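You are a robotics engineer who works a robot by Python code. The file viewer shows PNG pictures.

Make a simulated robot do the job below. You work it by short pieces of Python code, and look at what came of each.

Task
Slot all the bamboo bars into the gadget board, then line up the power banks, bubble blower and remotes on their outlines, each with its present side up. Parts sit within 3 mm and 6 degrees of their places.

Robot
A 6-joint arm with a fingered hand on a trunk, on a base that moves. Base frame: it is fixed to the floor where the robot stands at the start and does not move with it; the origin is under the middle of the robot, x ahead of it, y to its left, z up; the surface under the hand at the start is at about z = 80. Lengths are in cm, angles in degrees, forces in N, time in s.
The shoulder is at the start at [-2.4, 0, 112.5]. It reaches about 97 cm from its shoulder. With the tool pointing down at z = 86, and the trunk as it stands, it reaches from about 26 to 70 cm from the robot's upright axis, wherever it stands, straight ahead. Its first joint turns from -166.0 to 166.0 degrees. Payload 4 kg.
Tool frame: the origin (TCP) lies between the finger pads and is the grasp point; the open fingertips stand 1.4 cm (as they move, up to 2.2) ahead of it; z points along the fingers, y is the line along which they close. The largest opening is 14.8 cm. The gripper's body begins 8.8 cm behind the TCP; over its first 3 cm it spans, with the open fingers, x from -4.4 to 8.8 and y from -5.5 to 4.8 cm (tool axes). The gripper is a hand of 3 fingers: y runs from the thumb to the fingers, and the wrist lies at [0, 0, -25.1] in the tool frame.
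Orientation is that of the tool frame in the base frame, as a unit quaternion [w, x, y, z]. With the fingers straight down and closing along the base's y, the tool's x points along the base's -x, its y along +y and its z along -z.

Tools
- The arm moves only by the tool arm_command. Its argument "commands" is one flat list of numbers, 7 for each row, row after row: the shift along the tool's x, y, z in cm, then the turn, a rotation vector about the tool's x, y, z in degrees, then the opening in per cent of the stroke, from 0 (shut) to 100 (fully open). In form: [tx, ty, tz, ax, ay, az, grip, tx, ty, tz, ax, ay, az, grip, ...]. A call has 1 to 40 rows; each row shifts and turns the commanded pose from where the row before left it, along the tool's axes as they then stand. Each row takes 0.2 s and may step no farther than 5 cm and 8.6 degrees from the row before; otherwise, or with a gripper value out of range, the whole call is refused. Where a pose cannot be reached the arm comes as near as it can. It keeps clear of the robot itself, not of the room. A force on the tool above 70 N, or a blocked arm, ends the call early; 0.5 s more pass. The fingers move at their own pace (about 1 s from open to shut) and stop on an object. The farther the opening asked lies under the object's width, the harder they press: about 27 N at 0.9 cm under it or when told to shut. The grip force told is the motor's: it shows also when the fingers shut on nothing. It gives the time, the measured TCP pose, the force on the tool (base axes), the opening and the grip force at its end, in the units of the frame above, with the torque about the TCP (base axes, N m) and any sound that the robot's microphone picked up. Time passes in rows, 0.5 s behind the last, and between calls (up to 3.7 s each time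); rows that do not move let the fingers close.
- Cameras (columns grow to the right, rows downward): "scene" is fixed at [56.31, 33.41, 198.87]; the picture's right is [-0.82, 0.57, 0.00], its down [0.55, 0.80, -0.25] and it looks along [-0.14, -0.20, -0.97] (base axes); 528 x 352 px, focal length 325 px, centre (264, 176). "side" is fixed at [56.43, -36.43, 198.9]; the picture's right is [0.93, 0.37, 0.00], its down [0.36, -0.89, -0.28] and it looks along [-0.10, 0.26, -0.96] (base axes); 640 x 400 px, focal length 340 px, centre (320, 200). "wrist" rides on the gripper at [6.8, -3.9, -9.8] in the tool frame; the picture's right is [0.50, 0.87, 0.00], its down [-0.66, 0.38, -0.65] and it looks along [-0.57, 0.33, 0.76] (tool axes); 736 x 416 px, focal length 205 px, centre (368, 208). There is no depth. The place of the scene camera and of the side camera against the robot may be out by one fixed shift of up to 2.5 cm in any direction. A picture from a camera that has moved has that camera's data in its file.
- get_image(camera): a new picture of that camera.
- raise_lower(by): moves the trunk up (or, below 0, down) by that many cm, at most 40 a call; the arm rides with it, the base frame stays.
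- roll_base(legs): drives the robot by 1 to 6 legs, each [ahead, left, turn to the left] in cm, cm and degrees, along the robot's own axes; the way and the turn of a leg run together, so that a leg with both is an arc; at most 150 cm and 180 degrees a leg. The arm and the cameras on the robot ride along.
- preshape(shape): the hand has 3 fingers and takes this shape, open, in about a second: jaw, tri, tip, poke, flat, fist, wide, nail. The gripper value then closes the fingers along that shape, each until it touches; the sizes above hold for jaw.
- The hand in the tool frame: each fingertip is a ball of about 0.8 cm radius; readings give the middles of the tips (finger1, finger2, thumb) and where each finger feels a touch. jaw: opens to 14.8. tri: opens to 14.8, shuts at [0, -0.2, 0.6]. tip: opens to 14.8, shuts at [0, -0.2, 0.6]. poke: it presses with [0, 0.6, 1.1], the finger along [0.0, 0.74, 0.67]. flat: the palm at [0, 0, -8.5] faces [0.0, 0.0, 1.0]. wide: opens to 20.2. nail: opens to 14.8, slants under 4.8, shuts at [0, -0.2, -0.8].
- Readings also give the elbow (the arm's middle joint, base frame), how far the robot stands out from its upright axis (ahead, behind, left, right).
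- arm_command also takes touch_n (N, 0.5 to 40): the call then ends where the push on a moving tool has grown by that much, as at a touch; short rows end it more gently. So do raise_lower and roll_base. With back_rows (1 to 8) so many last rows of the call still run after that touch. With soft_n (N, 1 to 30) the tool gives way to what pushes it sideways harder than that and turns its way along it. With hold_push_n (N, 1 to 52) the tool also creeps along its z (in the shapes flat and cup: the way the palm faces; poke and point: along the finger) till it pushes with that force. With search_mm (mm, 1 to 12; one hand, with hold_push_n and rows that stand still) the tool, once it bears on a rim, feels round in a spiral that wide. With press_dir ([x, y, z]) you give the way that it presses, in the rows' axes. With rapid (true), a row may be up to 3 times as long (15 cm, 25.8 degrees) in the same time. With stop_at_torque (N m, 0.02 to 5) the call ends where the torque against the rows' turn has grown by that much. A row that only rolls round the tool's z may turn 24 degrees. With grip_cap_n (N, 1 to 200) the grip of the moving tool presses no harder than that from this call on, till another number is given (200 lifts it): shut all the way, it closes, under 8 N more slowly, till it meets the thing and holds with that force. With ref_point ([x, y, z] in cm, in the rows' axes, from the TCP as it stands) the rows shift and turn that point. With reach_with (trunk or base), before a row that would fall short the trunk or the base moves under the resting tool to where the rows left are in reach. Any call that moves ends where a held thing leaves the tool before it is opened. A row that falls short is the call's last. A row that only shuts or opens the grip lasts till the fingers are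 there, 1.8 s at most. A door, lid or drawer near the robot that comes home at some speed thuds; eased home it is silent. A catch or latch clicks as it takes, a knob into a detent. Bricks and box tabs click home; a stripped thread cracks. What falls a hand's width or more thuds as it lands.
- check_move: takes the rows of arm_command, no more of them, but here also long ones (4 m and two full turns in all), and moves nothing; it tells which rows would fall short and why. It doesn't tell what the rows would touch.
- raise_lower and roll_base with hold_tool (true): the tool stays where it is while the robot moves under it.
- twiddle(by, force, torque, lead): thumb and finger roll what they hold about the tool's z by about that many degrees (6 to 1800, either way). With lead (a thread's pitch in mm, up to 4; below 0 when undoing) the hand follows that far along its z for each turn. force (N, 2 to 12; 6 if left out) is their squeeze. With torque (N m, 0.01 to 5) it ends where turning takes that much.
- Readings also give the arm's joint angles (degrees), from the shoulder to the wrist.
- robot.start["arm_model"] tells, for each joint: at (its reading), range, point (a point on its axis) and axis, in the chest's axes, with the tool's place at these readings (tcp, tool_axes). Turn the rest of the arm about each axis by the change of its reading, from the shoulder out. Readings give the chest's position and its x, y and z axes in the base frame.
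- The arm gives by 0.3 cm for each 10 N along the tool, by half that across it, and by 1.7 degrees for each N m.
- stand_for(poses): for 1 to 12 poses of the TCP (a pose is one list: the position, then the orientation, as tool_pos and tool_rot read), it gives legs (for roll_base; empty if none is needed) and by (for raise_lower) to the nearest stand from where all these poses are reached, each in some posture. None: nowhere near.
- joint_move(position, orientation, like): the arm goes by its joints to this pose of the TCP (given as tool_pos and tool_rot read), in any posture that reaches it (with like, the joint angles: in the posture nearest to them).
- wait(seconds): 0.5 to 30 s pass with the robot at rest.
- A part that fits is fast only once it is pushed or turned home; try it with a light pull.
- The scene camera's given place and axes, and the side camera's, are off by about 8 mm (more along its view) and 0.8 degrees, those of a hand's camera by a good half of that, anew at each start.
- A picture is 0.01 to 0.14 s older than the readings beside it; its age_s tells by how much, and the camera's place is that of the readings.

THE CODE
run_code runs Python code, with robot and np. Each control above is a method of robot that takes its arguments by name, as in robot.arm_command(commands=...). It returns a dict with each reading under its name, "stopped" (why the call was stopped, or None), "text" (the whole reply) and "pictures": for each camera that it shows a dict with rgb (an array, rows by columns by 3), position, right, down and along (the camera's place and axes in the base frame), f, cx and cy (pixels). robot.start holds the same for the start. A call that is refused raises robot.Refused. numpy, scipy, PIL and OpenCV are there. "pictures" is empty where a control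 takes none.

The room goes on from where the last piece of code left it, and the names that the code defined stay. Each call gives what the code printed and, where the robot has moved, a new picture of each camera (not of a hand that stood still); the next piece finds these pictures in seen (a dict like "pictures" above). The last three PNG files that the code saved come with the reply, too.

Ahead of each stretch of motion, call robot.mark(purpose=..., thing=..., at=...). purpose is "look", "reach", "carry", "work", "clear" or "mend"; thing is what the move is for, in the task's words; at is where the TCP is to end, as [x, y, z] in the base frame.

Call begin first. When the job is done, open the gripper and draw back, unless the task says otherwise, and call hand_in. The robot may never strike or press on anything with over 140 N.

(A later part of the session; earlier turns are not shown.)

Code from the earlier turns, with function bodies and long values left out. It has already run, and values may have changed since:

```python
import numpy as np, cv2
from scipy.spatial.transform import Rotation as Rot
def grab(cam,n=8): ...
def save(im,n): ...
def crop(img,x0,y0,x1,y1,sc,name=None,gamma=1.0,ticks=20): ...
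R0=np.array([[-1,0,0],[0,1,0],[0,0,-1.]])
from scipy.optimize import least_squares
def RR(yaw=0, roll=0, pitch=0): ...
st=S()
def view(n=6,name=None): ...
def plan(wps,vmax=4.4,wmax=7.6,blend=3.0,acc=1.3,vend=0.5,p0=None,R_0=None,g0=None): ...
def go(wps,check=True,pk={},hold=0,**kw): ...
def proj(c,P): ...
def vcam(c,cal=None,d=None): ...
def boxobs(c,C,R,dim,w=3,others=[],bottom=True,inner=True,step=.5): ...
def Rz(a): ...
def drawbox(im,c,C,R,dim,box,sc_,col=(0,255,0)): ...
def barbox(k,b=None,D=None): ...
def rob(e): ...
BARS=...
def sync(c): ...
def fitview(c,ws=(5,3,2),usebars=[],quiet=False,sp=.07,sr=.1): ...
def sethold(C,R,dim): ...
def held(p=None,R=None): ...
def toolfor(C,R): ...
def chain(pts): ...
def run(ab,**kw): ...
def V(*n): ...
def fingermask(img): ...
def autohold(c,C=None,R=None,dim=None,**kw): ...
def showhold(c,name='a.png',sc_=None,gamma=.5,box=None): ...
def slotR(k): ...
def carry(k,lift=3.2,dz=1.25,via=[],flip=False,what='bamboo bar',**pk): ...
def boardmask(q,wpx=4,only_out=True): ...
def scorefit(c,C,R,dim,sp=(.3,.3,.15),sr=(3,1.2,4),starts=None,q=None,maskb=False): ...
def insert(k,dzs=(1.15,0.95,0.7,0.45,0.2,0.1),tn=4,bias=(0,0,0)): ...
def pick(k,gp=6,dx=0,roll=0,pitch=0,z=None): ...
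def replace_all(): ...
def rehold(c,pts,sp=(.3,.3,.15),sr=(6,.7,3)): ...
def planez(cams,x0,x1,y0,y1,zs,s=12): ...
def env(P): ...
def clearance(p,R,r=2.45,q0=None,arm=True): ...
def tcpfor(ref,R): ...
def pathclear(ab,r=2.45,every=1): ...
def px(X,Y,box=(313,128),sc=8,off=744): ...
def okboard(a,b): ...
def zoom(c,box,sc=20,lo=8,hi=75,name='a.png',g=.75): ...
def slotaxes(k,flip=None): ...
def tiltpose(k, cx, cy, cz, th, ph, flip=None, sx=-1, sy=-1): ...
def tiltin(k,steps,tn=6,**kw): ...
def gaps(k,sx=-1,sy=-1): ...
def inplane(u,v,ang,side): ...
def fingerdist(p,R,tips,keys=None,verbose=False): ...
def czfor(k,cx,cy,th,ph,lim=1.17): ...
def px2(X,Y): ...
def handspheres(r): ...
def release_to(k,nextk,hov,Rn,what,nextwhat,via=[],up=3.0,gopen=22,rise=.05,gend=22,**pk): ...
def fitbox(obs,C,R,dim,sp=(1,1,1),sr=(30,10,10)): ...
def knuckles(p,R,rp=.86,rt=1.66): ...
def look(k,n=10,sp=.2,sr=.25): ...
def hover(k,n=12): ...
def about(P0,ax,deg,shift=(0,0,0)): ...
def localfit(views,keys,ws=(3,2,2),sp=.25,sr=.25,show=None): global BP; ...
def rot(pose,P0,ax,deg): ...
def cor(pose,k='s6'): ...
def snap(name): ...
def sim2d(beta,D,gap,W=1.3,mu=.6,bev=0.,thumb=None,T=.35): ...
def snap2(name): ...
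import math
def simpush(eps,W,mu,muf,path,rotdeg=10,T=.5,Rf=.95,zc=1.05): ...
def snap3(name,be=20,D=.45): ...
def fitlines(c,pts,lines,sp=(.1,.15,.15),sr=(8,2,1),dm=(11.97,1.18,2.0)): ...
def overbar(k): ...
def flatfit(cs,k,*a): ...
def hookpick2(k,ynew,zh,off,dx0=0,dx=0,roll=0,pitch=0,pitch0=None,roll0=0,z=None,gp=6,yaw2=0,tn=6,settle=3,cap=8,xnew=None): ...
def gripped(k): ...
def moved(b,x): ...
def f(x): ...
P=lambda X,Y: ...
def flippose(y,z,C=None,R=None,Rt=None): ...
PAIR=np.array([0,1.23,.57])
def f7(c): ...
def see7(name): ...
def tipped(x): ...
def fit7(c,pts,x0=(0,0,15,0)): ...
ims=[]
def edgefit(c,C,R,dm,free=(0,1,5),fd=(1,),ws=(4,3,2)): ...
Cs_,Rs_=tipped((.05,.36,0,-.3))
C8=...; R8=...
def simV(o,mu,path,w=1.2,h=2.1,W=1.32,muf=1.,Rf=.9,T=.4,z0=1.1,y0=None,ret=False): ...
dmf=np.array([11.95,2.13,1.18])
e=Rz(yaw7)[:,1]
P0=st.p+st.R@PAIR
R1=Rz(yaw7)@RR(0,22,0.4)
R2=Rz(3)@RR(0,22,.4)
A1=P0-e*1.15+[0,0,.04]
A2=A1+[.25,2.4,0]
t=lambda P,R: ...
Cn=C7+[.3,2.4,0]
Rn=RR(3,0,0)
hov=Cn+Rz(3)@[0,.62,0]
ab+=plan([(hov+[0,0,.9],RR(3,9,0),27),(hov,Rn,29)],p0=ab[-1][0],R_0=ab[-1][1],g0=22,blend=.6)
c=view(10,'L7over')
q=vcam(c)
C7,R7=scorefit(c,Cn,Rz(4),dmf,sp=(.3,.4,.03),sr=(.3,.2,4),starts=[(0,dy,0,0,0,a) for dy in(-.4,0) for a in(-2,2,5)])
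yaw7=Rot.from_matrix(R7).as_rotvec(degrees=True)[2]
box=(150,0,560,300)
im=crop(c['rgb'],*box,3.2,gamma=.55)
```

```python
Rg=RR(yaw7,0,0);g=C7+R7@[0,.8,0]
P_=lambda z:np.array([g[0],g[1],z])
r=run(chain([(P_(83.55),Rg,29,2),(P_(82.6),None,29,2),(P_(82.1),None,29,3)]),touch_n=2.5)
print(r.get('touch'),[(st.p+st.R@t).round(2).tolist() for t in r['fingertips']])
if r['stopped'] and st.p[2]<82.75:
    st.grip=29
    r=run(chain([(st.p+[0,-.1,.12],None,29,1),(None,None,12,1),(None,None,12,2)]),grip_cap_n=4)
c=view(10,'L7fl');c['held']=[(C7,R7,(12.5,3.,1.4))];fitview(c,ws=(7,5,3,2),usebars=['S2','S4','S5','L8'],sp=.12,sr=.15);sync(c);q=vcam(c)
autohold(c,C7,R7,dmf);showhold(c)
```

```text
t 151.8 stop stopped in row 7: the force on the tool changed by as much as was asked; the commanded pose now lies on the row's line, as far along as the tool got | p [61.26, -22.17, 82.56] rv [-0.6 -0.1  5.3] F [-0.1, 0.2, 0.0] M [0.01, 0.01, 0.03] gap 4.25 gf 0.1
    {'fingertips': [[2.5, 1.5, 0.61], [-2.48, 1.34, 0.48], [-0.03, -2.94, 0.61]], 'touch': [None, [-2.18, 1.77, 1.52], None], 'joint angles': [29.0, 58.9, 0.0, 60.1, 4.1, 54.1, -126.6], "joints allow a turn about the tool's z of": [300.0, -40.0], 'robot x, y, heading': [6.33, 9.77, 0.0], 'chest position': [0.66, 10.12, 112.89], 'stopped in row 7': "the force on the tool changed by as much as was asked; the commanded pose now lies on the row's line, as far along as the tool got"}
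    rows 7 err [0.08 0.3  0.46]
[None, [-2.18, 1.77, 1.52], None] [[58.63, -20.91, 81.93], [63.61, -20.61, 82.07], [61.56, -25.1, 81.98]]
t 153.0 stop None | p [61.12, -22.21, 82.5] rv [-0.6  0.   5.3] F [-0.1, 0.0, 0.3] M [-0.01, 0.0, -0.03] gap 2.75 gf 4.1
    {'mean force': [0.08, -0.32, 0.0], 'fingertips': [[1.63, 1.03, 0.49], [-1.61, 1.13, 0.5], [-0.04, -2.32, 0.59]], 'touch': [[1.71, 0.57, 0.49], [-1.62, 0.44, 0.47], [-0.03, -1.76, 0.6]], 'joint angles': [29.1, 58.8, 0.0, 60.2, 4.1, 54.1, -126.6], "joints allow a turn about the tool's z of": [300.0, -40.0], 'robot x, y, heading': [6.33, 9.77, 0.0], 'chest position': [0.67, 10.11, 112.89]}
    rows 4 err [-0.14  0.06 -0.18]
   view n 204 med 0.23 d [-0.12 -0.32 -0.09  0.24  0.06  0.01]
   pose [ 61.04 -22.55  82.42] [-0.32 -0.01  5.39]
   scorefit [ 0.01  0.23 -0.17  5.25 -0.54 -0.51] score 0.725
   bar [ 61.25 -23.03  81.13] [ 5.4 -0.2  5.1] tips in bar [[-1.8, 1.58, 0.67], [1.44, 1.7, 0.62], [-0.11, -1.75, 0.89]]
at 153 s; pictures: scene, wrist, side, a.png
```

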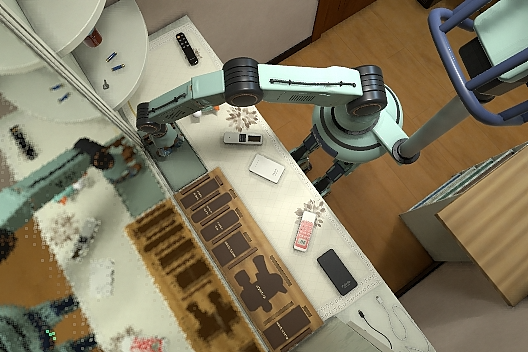

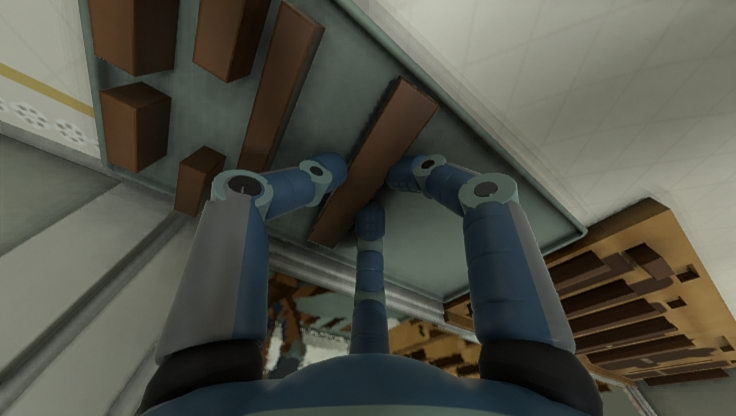

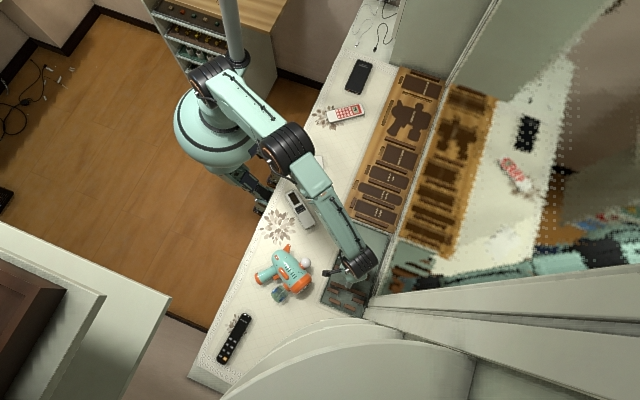

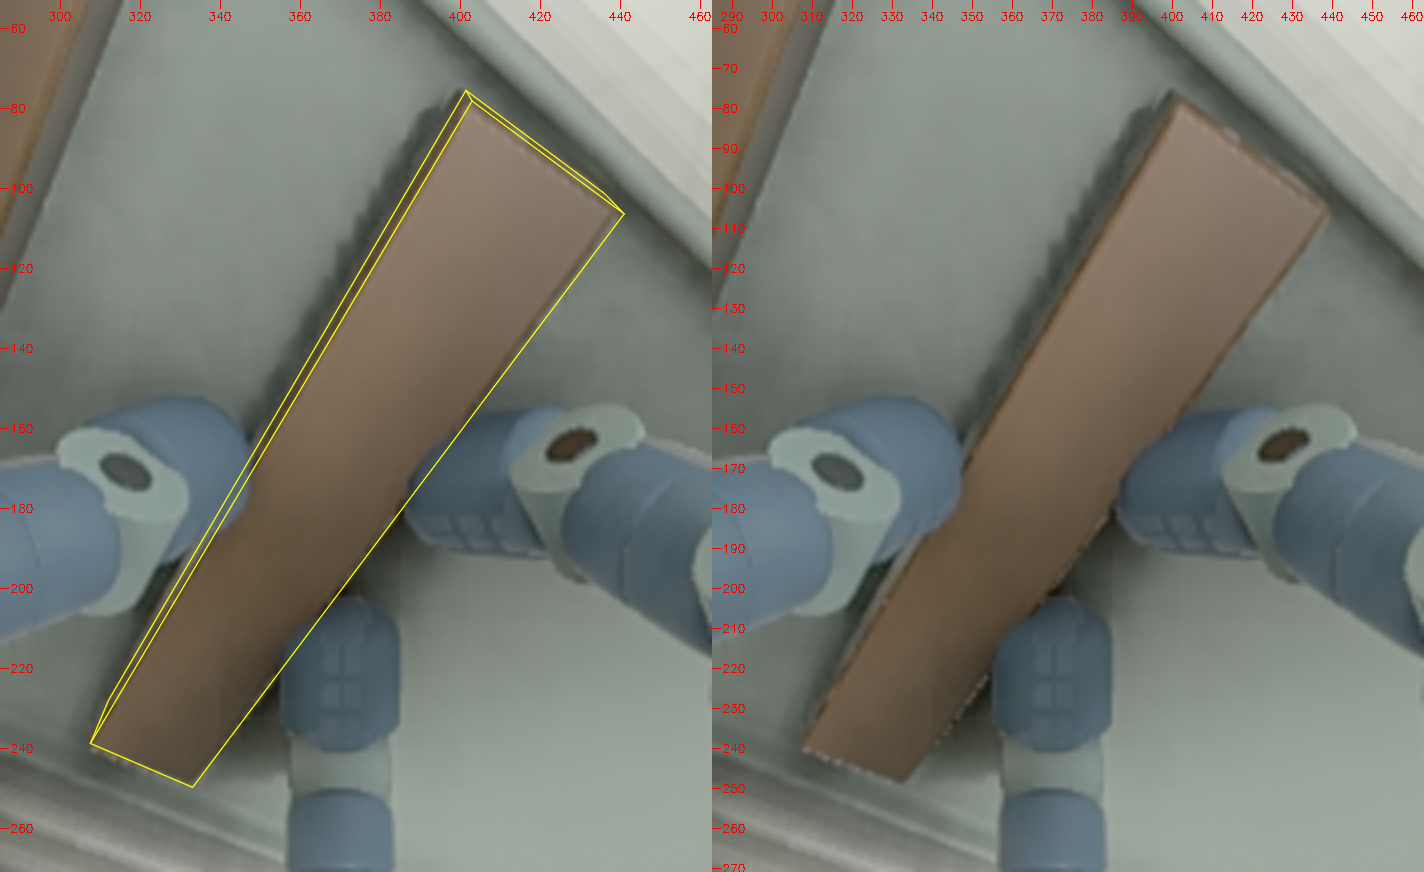

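```python
import inspect
c=view(8,'flatL7')
save(crop(c['rgb'],0,0,736,416,2,gamma=.6),'a.png')
s1=grab('scene',6);s2=grab('side',6)
save(crop(s1['rgb'],0,0,528,352,3,gamma=.8),'b.png')
save(crop(s2['rgb'],0,0,640,400,2.5,gamma=.8),'c.png')
```

```text
at 153 s; pictures: a.png, b.png, c.png
```

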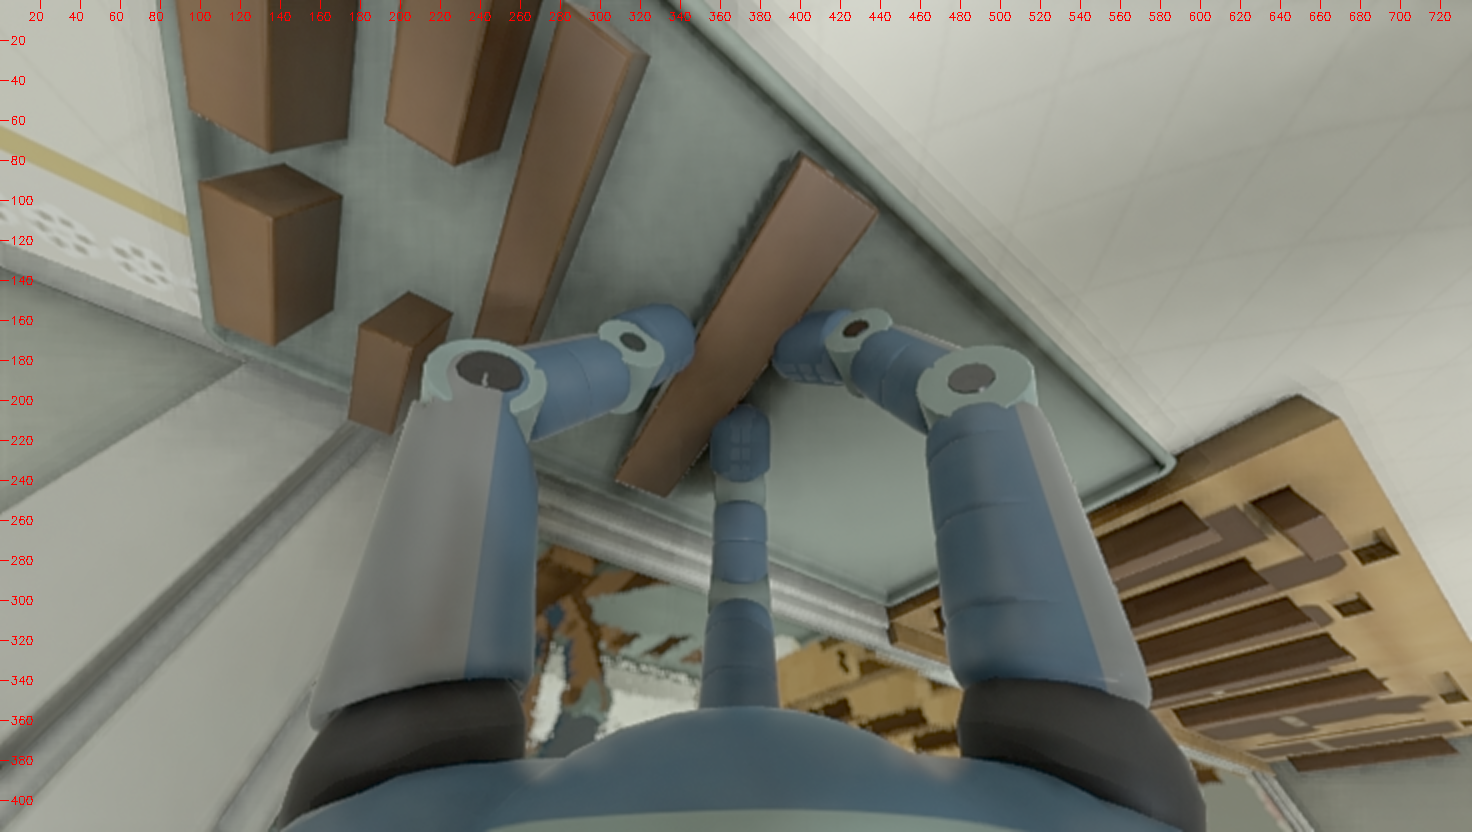

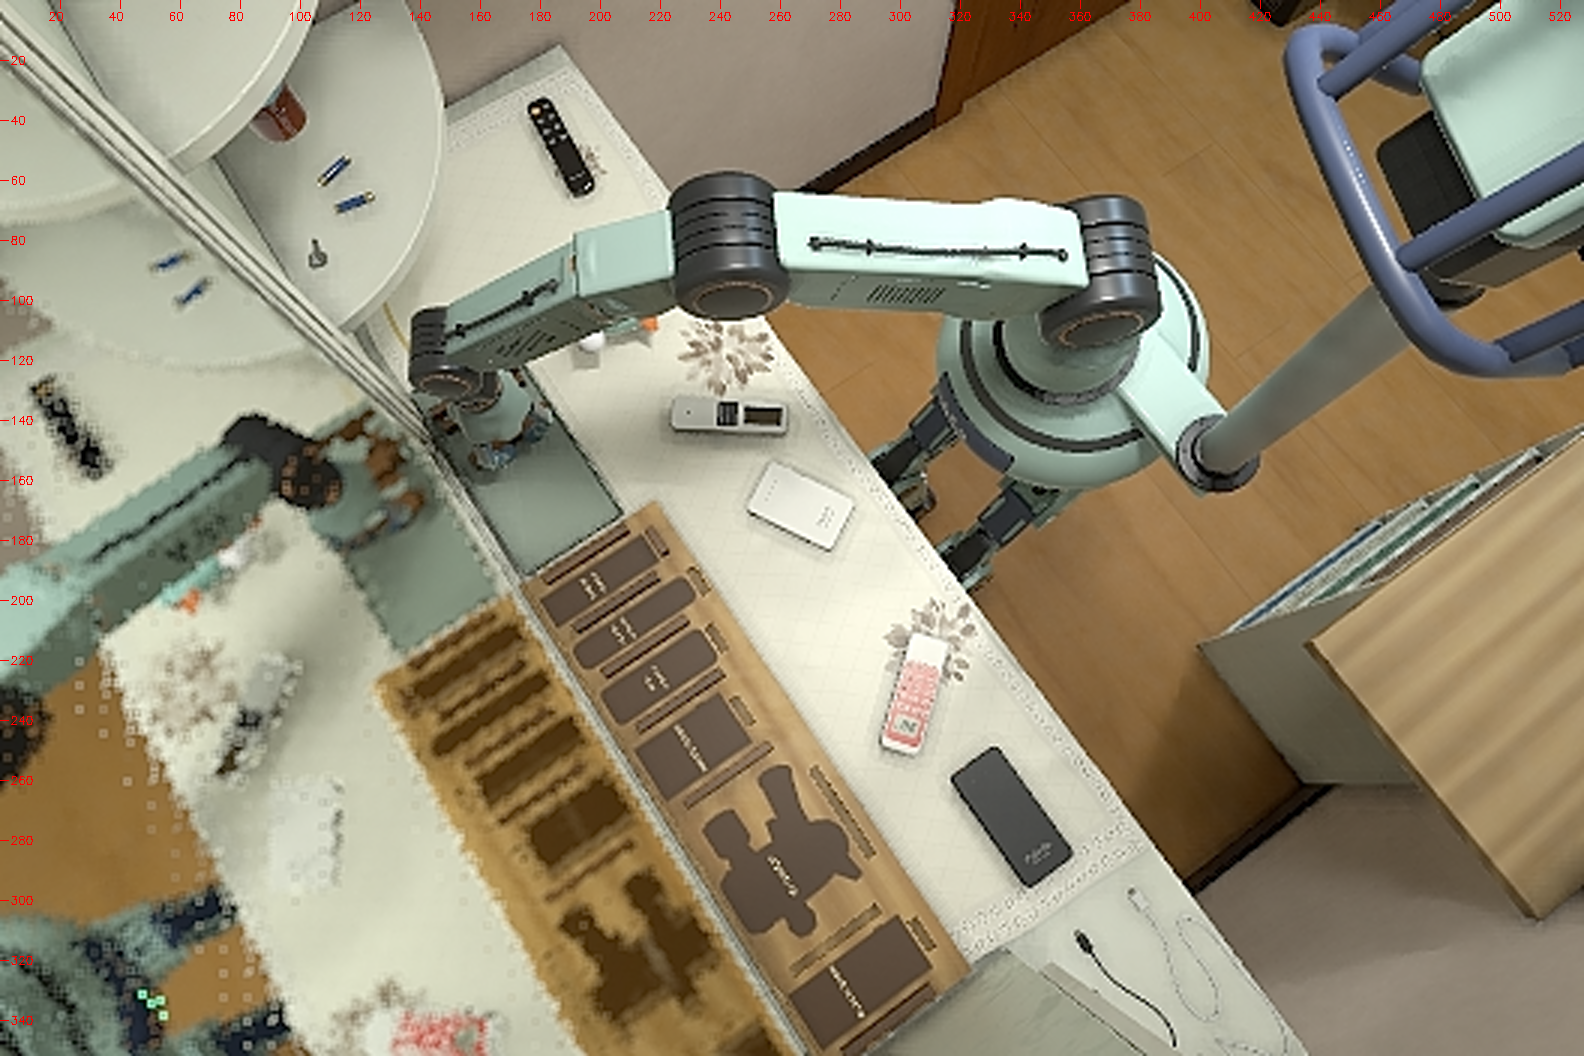

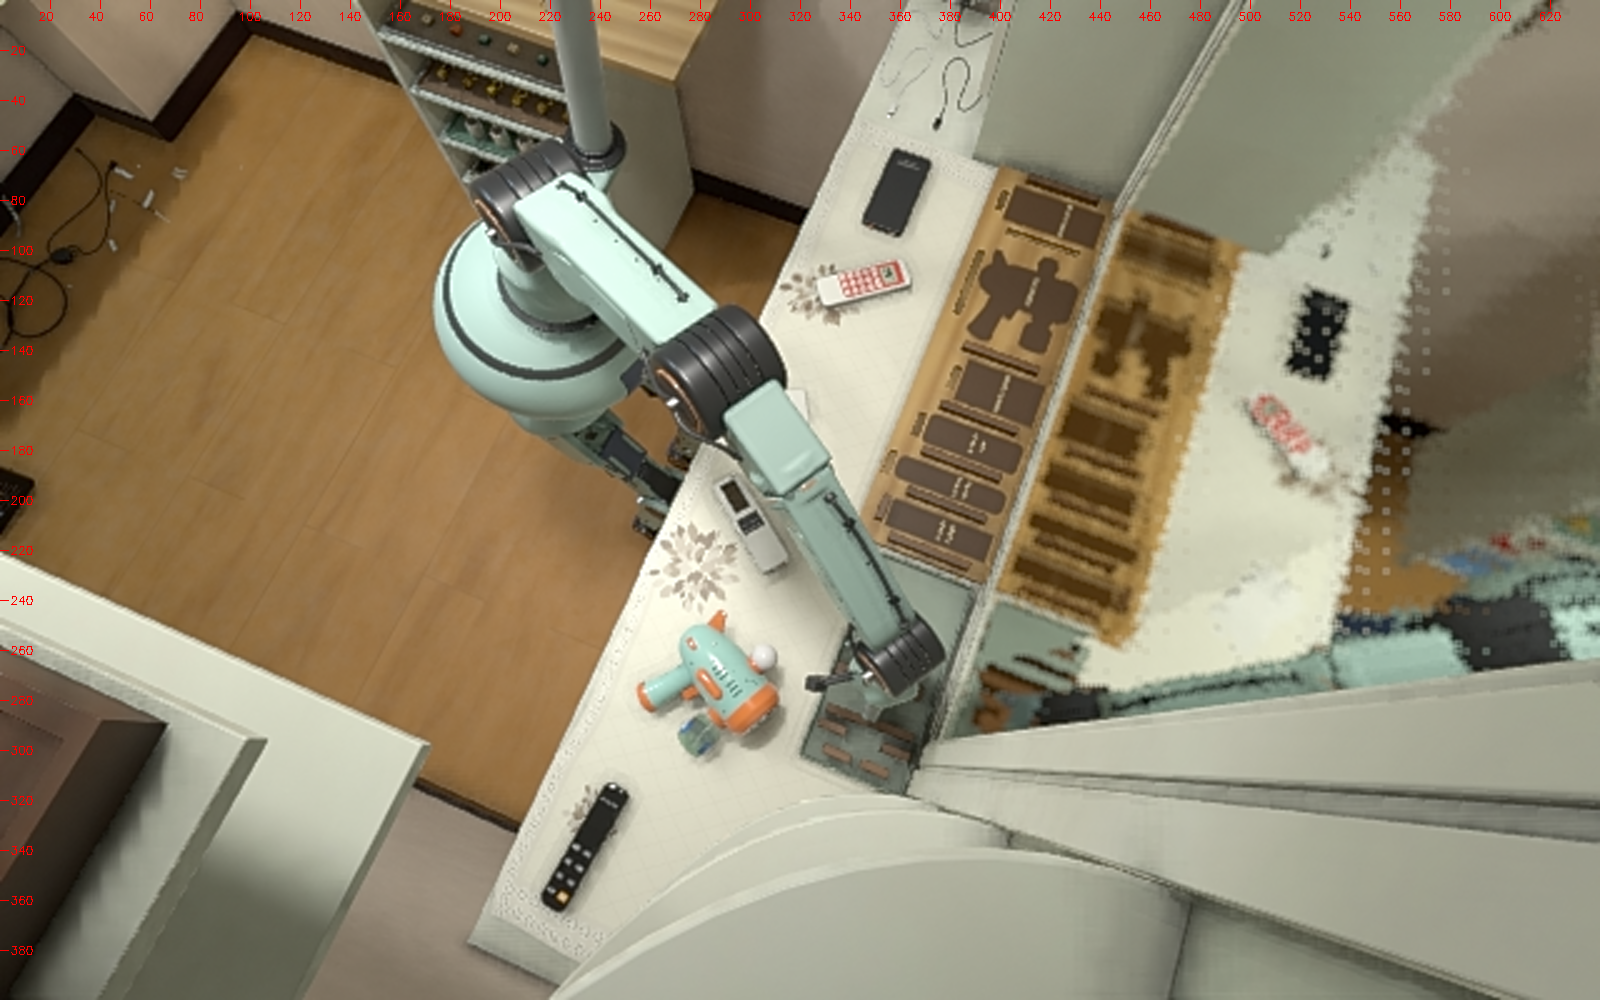

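```python
sethold(np.array([61.25,-23.08,81.3]),Rz(5.1),dmf)
robot.mark(purpose='mend',thing='toppled bamboo bar',at=[53.9,23.0,83.4])
ab=chain([(st.p+[0,0,.4],None,None,1),(st.p+[0,0,1.1],None,None,1),(st.p+[0,0,1.9],None,None,1),(st.p+[0,0,2.6],None,None,1)])
r=run(ab)
c=view(8,'liftL7');c['held']=[held()]
fitview(c,ws=(7,5,3,2),usebars=list(BARS),sp=.2,sr=.2);sync(c)
showhold(c)
save(crop(c['rgb'],0,0,736,416,2,gamma=.6),'b.png')
```

```text
t 154.2 stop None | p [61.31, -22.14, 85.23] rv [-0.6  0.   5.3] F [0.5, 0.2, -0.2] M [0.02, 0.06, -0.03] gap 2.75 gf 3.9
    {'fingertips': [[1.48, 1.12, 0.44], [-1.5, 1.07, 0.36], [-0.04, -2.32, 0.59]], 'touch': [[1.49, 0.5, 0.51], [-1.46, 0.48, 0.54], [-0.01, -1.68, 0.58]], 'joint angles': [29.3, 56.3, 0.0, 60.6, 4.0, 56.2, -126.6], "joints allow a turn about the tool's z of": [300.0, -40.0], 'robot x, y, heading': [6.33, 9.77, 0.0], 'chest position': [0.66, 10.11, 112.89]}
    rows 4 err [0.27 0.41 0.21]
   view n 255 med 0.21 d [-0.16 -0.36 -0.1   0.28  0.18  0.01]
   pose [ 61.1  -22.59  85.07] [-0.32  0.08  5.38]
at 154 s; pictures: scene, wrist, side, a.png, b.png
```

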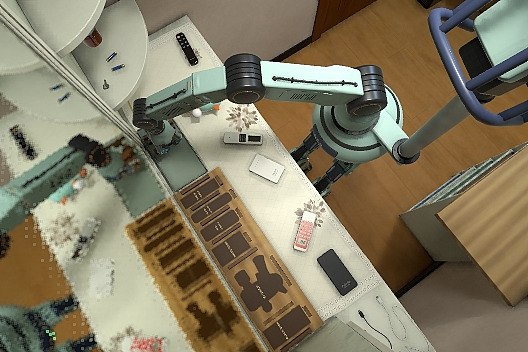

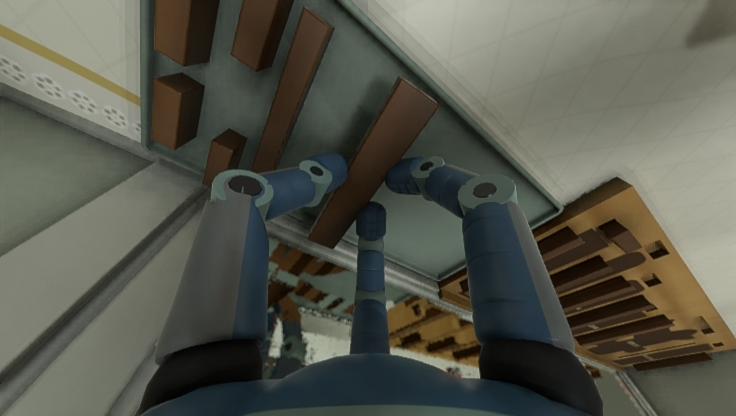

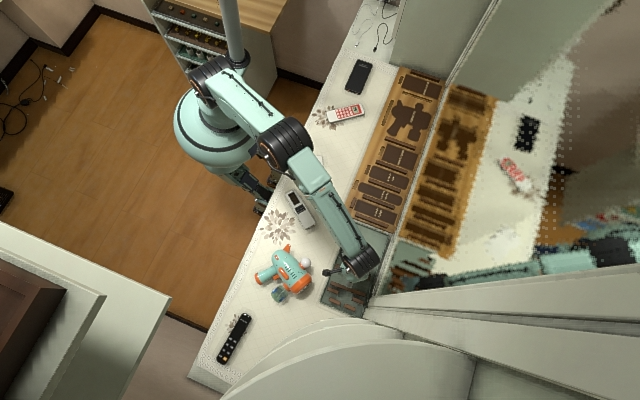

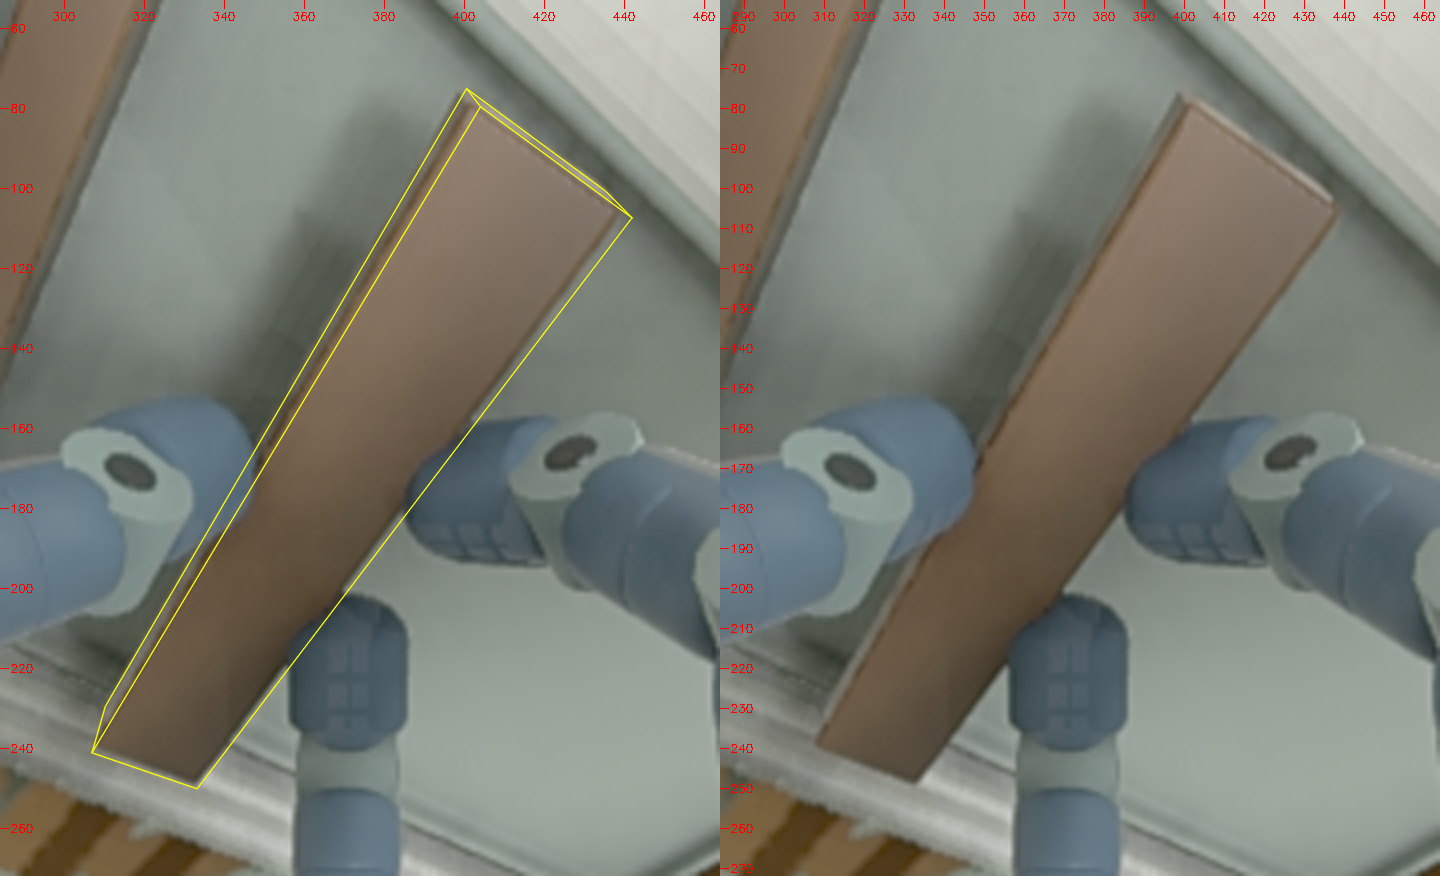

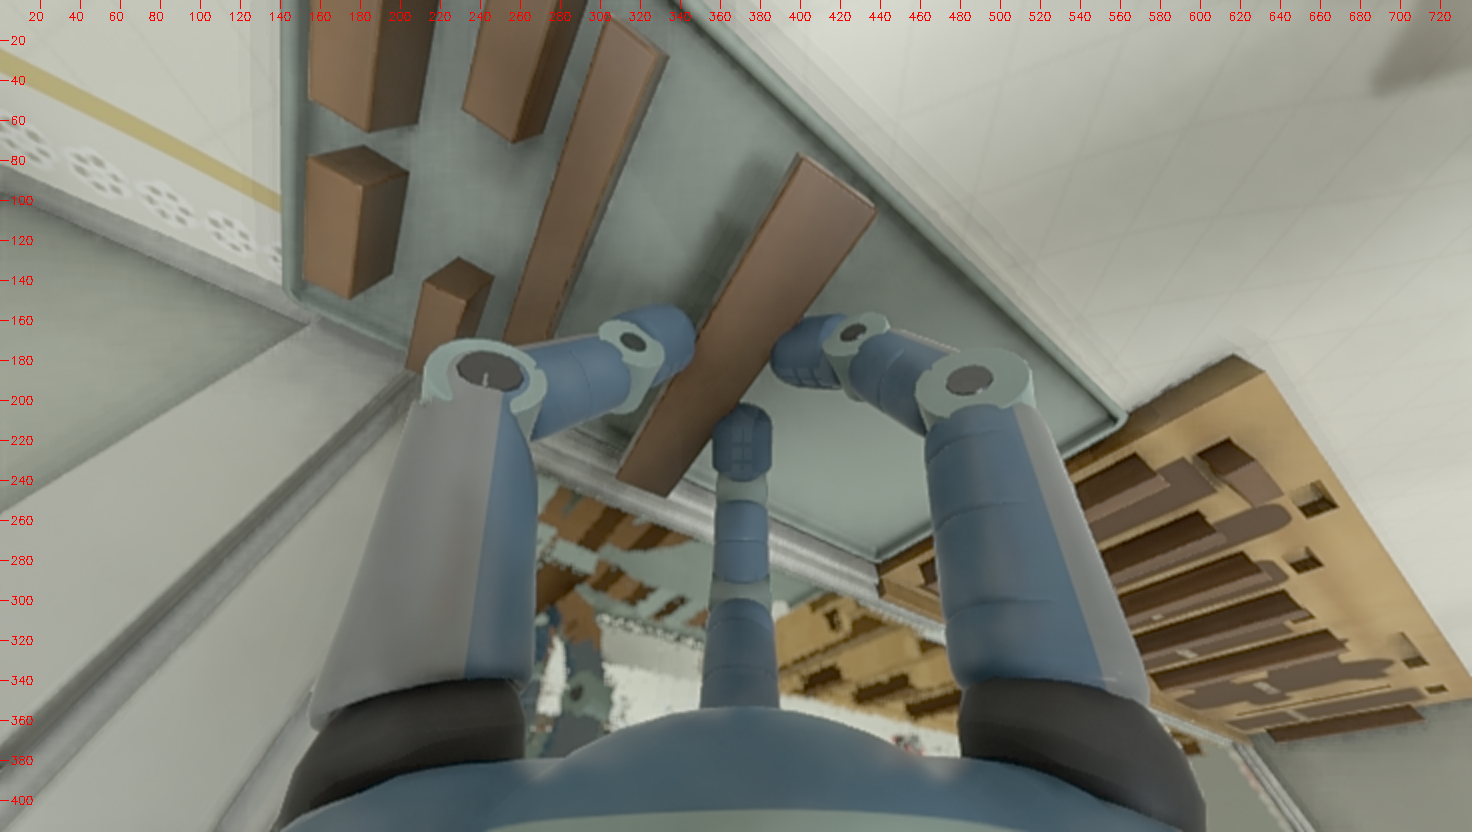

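```python
dmf=(11.95,2.03,1.18)
autohold(c,*held()[:2],dim=dmf,sp=(.2,.2,.05),sr=(1,.5,2))
Cf=np.array([54.0,23.04,81.65+.6]);Rf=Rz(-90)
pt,Rt=toolfor(Cf+[0,0,1.55],Rf);print(pt,Rot.from_matrix(Rt@R0.T).as_rotvec(degrees=True))
robot.mark(purpose='mend',thing='toppled bamboo bar',at=[float(x) for x in (pt-[0,0,1.5]).round(1)])
wps=[([60.3,-20,86.3],None,None),([pt[0],pt[1]-2,86.3],Rt,None),(pt,Rt,None)]
ab=plan(wps,blend=2.0);print(len(ab),pathclear(ab))
r=go(wps,pk=dict(blend=2.0),hold=1)
c=view(10,'overflip');c['held']=[held()];fitview(c,ws=(10,7,4,3,2),sp=.25,sr=.25);sync(c)
print(held()[0],Rot.from_matrix(held()[1]).as_rotvec(degrees=True))
showhold(c)
```

```text
scorefit [-0.01 -0.05 -0.04  0.9   0.36  0.03] score 0.723
   bar [ 61.3  -23.16  83.92] [0.9 0.5 5.1] tips in bar [[-1.64, 1.71, 0.67], [1.34, 1.68, 0.77], [-0.1, -1.73, 0.61]]
[54.60602075 23.19861449 84.94545397] [ -1.23452619   0.67977168 -89.73115142]
17 {'mirror': (4.7, 'wrist', 0)}
t 157.9 stop None | p [54.73, 23.45, 85.05] rv [ -0.9   1.  -89.6] F [0.5, 0.3, -0.5] M [0.0, 0.03, 0.05] gap 2.71 gf 4.5
    {'fingertips': [[1.48, 1.12, 0.44], [-1.5, 1.05, 0.56], [-0.04, -2.32, 0.59]], 'touch': [[1.49, 0.57, 0.52], [-1.5, 0.51, 0.53], [-0.01, -1.74, 0.56]], 'joint angles': [-14.6, 39.0, 0.0, 97.0, -2.7, 37.9, 16.1], "joints allow a turn about the tool's z of": [150.0, -190.0], 'robot x, y, heading': [6.33, 9.77, 0.0], 'chest position': [0.68, 10.13, 112.89]}
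    rows 18 err [0.12 0.25 0.1 ] [ 0.44 -0.    0.14]
   view n 94 med 0.07 d [-0.21 -0.26  0.01 -0.11  0.16 -0.03]
   pose [54.51 23.18 85.14] [ -1.25   1.   -89.54]
[53.90328029 23.02568222 83.99717962] [-1.75826190e-02  3.27447405e-01 -8.98084443e+01]
at 158 s; pictures: scene, wrist, side, a.png
```

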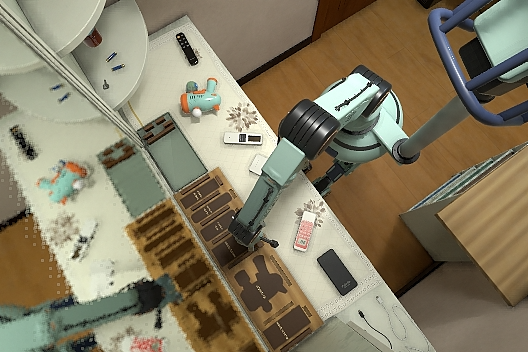

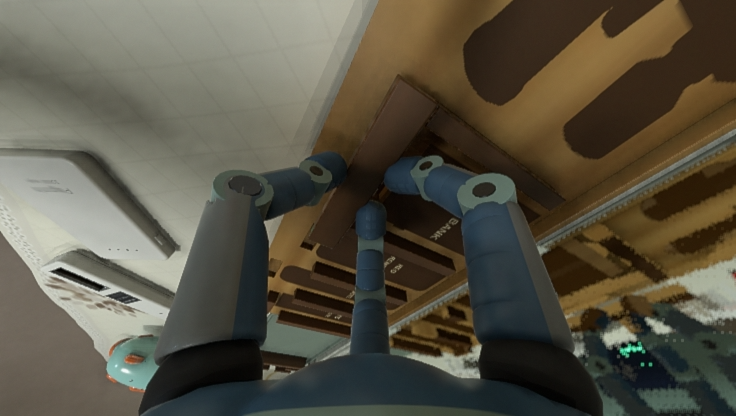

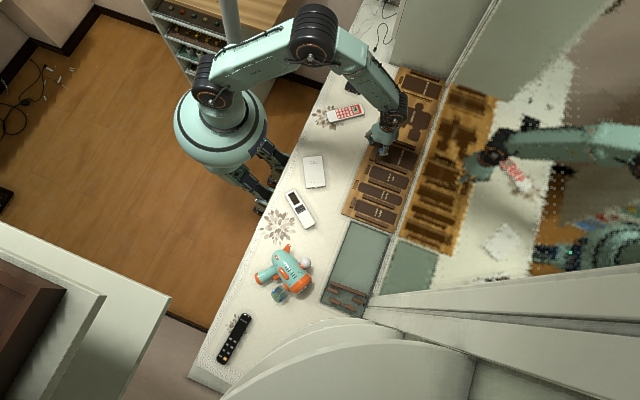

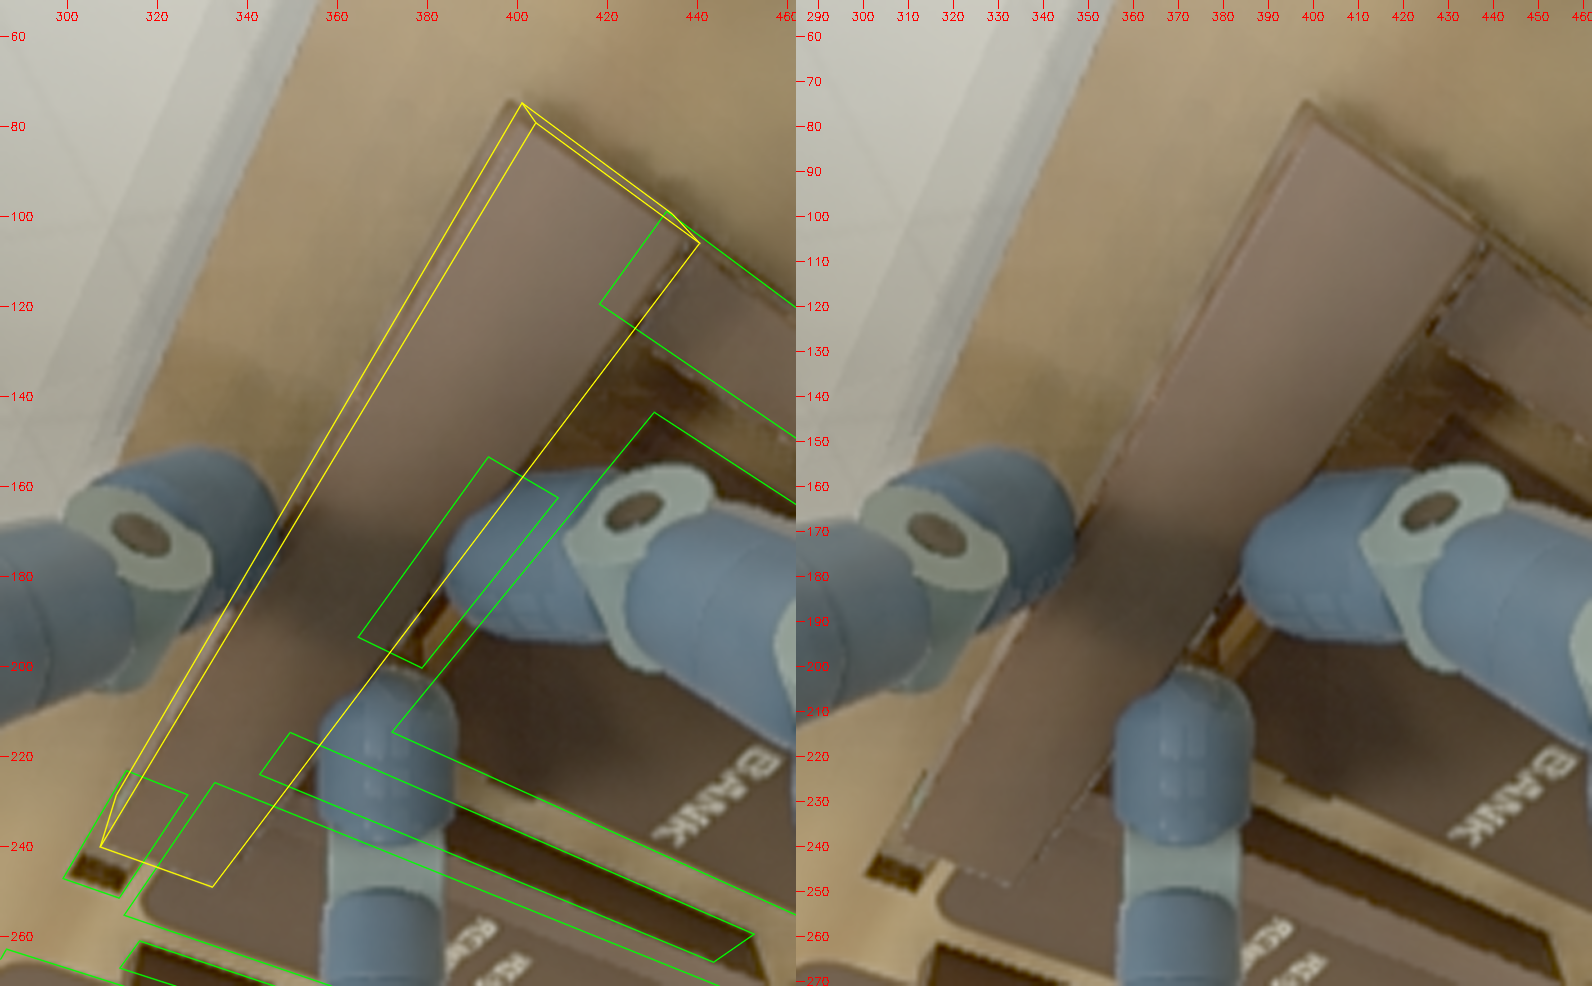

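```python
pt,Rt=toolfor(np.array([54.1,23.04,82.27]),Rz(-90));print(pt)
ab=chain([(pt+[0,0,.9],Rt,None,1),(pt+[0,0,.35],Rt,None,1),(pt,Rt,None,2)])
r=run(ab,touch_n=3)
ab=chain([(st.p if r['stopped'] is None else st.p+[0,0,.08],None,29,1)])
r=run(ab)
c=view(10,'laid');c['held']=[(np.array([54.1,23.04,82.25]),Rz(-90),np.array(dmf))];fitview(c,ws=(7,4,3,2),sp=.25,sr=.25);sync(c)
print([(st.p+st.R@t).round(2).tolist() for t in c['tips']])
sethold(np.array([54.1,23.04,82.25]),Rz(-90),dmf);showhold(c)
```

```text
[54.70602075 23.19861449 83.41545397]
t 159.1 stop None | p [54.88, 23.41, 83.51] rv [ -0.8   0.4 -89.5] F [0.5, -0.2, 1.7] M [0.01, 0.04, -0.01] gap 2.67 gf 3.9
    {'fingertips': [[1.49, 1.08, 0.48], [-1.5, 1.05, 0.56], [-0.04, -2.32, 0.59]], 'touch': [[1.53, 0.53, 0.51], [-1.43, 0.54, 0.44], [-0.06, -1.75, 0.63]], 'joint angles': [-14.6, 40.9, 0.0, 96.8, -3.3, 35.9, 16.8], "joints allow a turn about the tool's z of": [150.0, -190.0], 'robot x, y, heading': [6.33, 9.77, 0.0], 'chest position': [0.66, 10.11, 112.89]}
    rows 4 err [0.17 0.21 0.09]
t 160.4 stop None | p [54.87, 23.4, 83.5] rv [ -0.8   0.5 -89.5] F [-0.3, -0.7, 1.5] M [0.01, -0.03, 0.01] gap 4.28 gf 0.1
    {'mean force': [0.25, 0.12, 0.92], 'fingertips': [[2.46, 1.52, 0.68], [-2.52, 1.49, 0.56], [-0.01, -3.02, 0.57]], 'touch': [[2.18, 1.64, 1.47], None, None], 'joint angles': [-14.6, 40.9, 0.0, 96.8, -3.3, 35.9, 16.8], "joints allow a turn about the tool's z of": [150.0, -190.0], 'robot x, y, heading': [6.33, 9.77, 0.0], 'chest position': [0.66, 10.1, 112.89]}
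    rows 1 err [-0.01 -0.01 -0.01]
   view n 97 med 0.08 d [-0.24 -0.21  0.06 -0.11  0.04  0.02]
   pose [54.62 23.2  83.48] [ -0.95   0.45 -89.4 ]
[[56.1, 25.67, 82.76], [56.12, 20.69, 82.91], [51.59, 23.15, 82.96]]
at 160 s; pictures: scene, wrist, side, a.png
```

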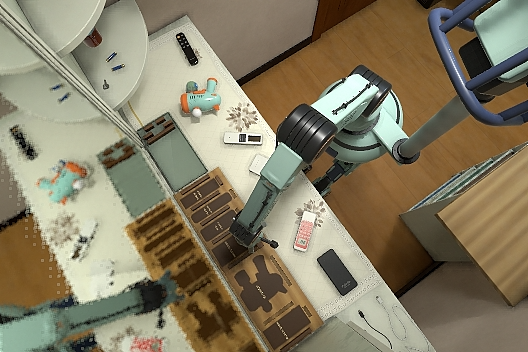

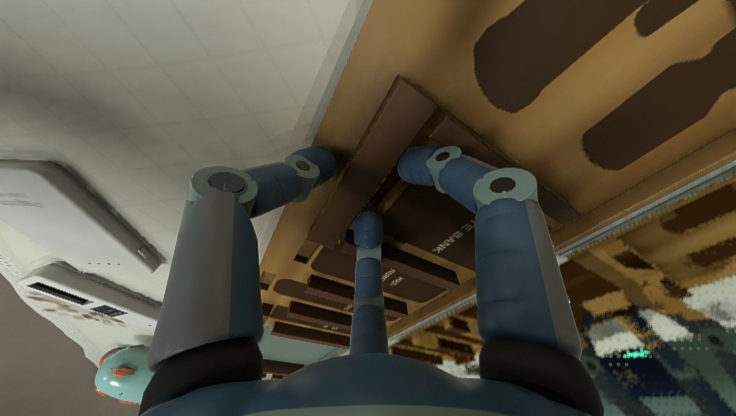

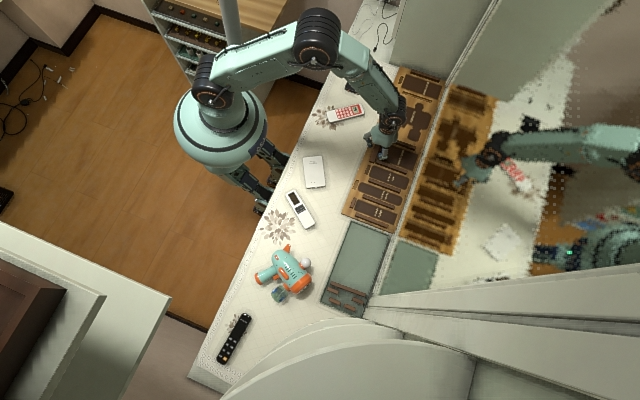

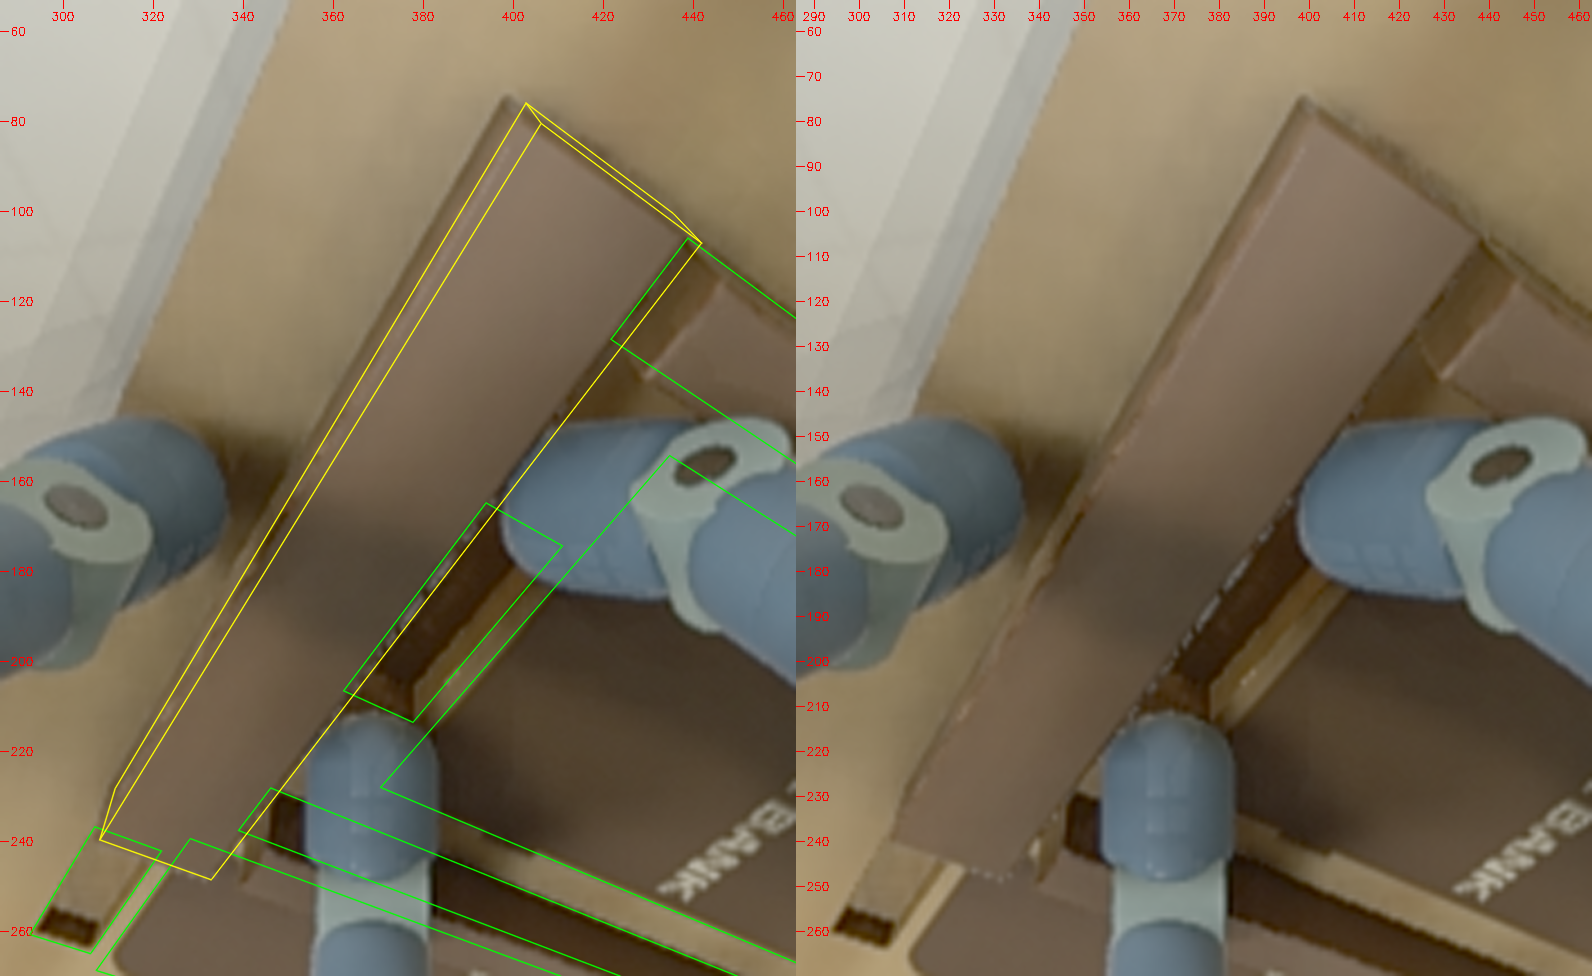

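```python
Ry=lambda a:Rot.from_euler('y',a,degrees=True).as_matrix()
Rx=lambda a:Rot.from_euler('x',a,degrees=True).as_matrix()
RF=Ry(-3)@Rz(-90)@R0;TH=np.array([0,-3.0,.58])
def thumbpose(x,z,y=23.04,R=RF): return np.array([x,y,z])-R@TH
ab=chain([(thumbpose(52.0,82.86),RF,None,1),(thumbpose(52.4,82.79),RF,None,2),(thumbpose(52.9,82.78),RF,None,4)])
r=run(ab,touch_n=2.5,grip_cap_n=4)
c=view(10,'atwall');c['held']=[(np.array([54.45,23.04,82.25]),Rz(-90),np.array(dmf))];fitview(c,ws=(7,4,3,2),sp=.25,sr=.25);sync(c)
print([(st.p+st.R@t).round(2).tolist() for t in c['tips']])
sethold(np.array([54.45,23.04,82.25]),Rz(-90),dmf);showhold(c)
```

```text
t 162.2 stop stopped in row 6: the force on the tool changed by as much as was asked; the commanded pose now lies on the row's line, as far along as the tool got | p [55.77, 23.31, 83.44] rv [  2.   -2.3 -90.6] F [-0.4, 0.0, 3.6] M [0.0, 0.12, 0.01] gap 4.45 gf 0.0
    {'fingertips': [[2.57, 1.52, 0.62], [-2.57, 1.43, 0.63], [-0.05, -2.93, 0.53]], 'touch': [None, None, [0.04, -2.97, 1.29]], 'joint angles': [-14.6, 40.1, 0.0, 98.6, -5.3, 31.4, 19.5], "joints allow a turn about the tool's z of": [150.0, -190.0], 'robot x, y, heading': [6.33, 9.77, 0.0], 'chest position': [0.65, 10.1, 112.89], 'stopped in row 6': "the force on the tool changed by as much as was asked; the commanded pose now lies on the row's line, as far along as the tool got"}
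    rows 7 err [-0.1   0.27 -0.08]
   view n 95 med 0.05 d [-0.33 -0.21  0.04 -0.09  0.1   0.09]
   pose [55.42 23.09 83.51] [  1.87  -2.27 -90.42]
[[56.99, 25.65, 82.95], [56.86, 20.51, 82.96], [52.52, 23.06, 82.85]]
at 163 s; pictures: scene, wrist, side, a.png
```

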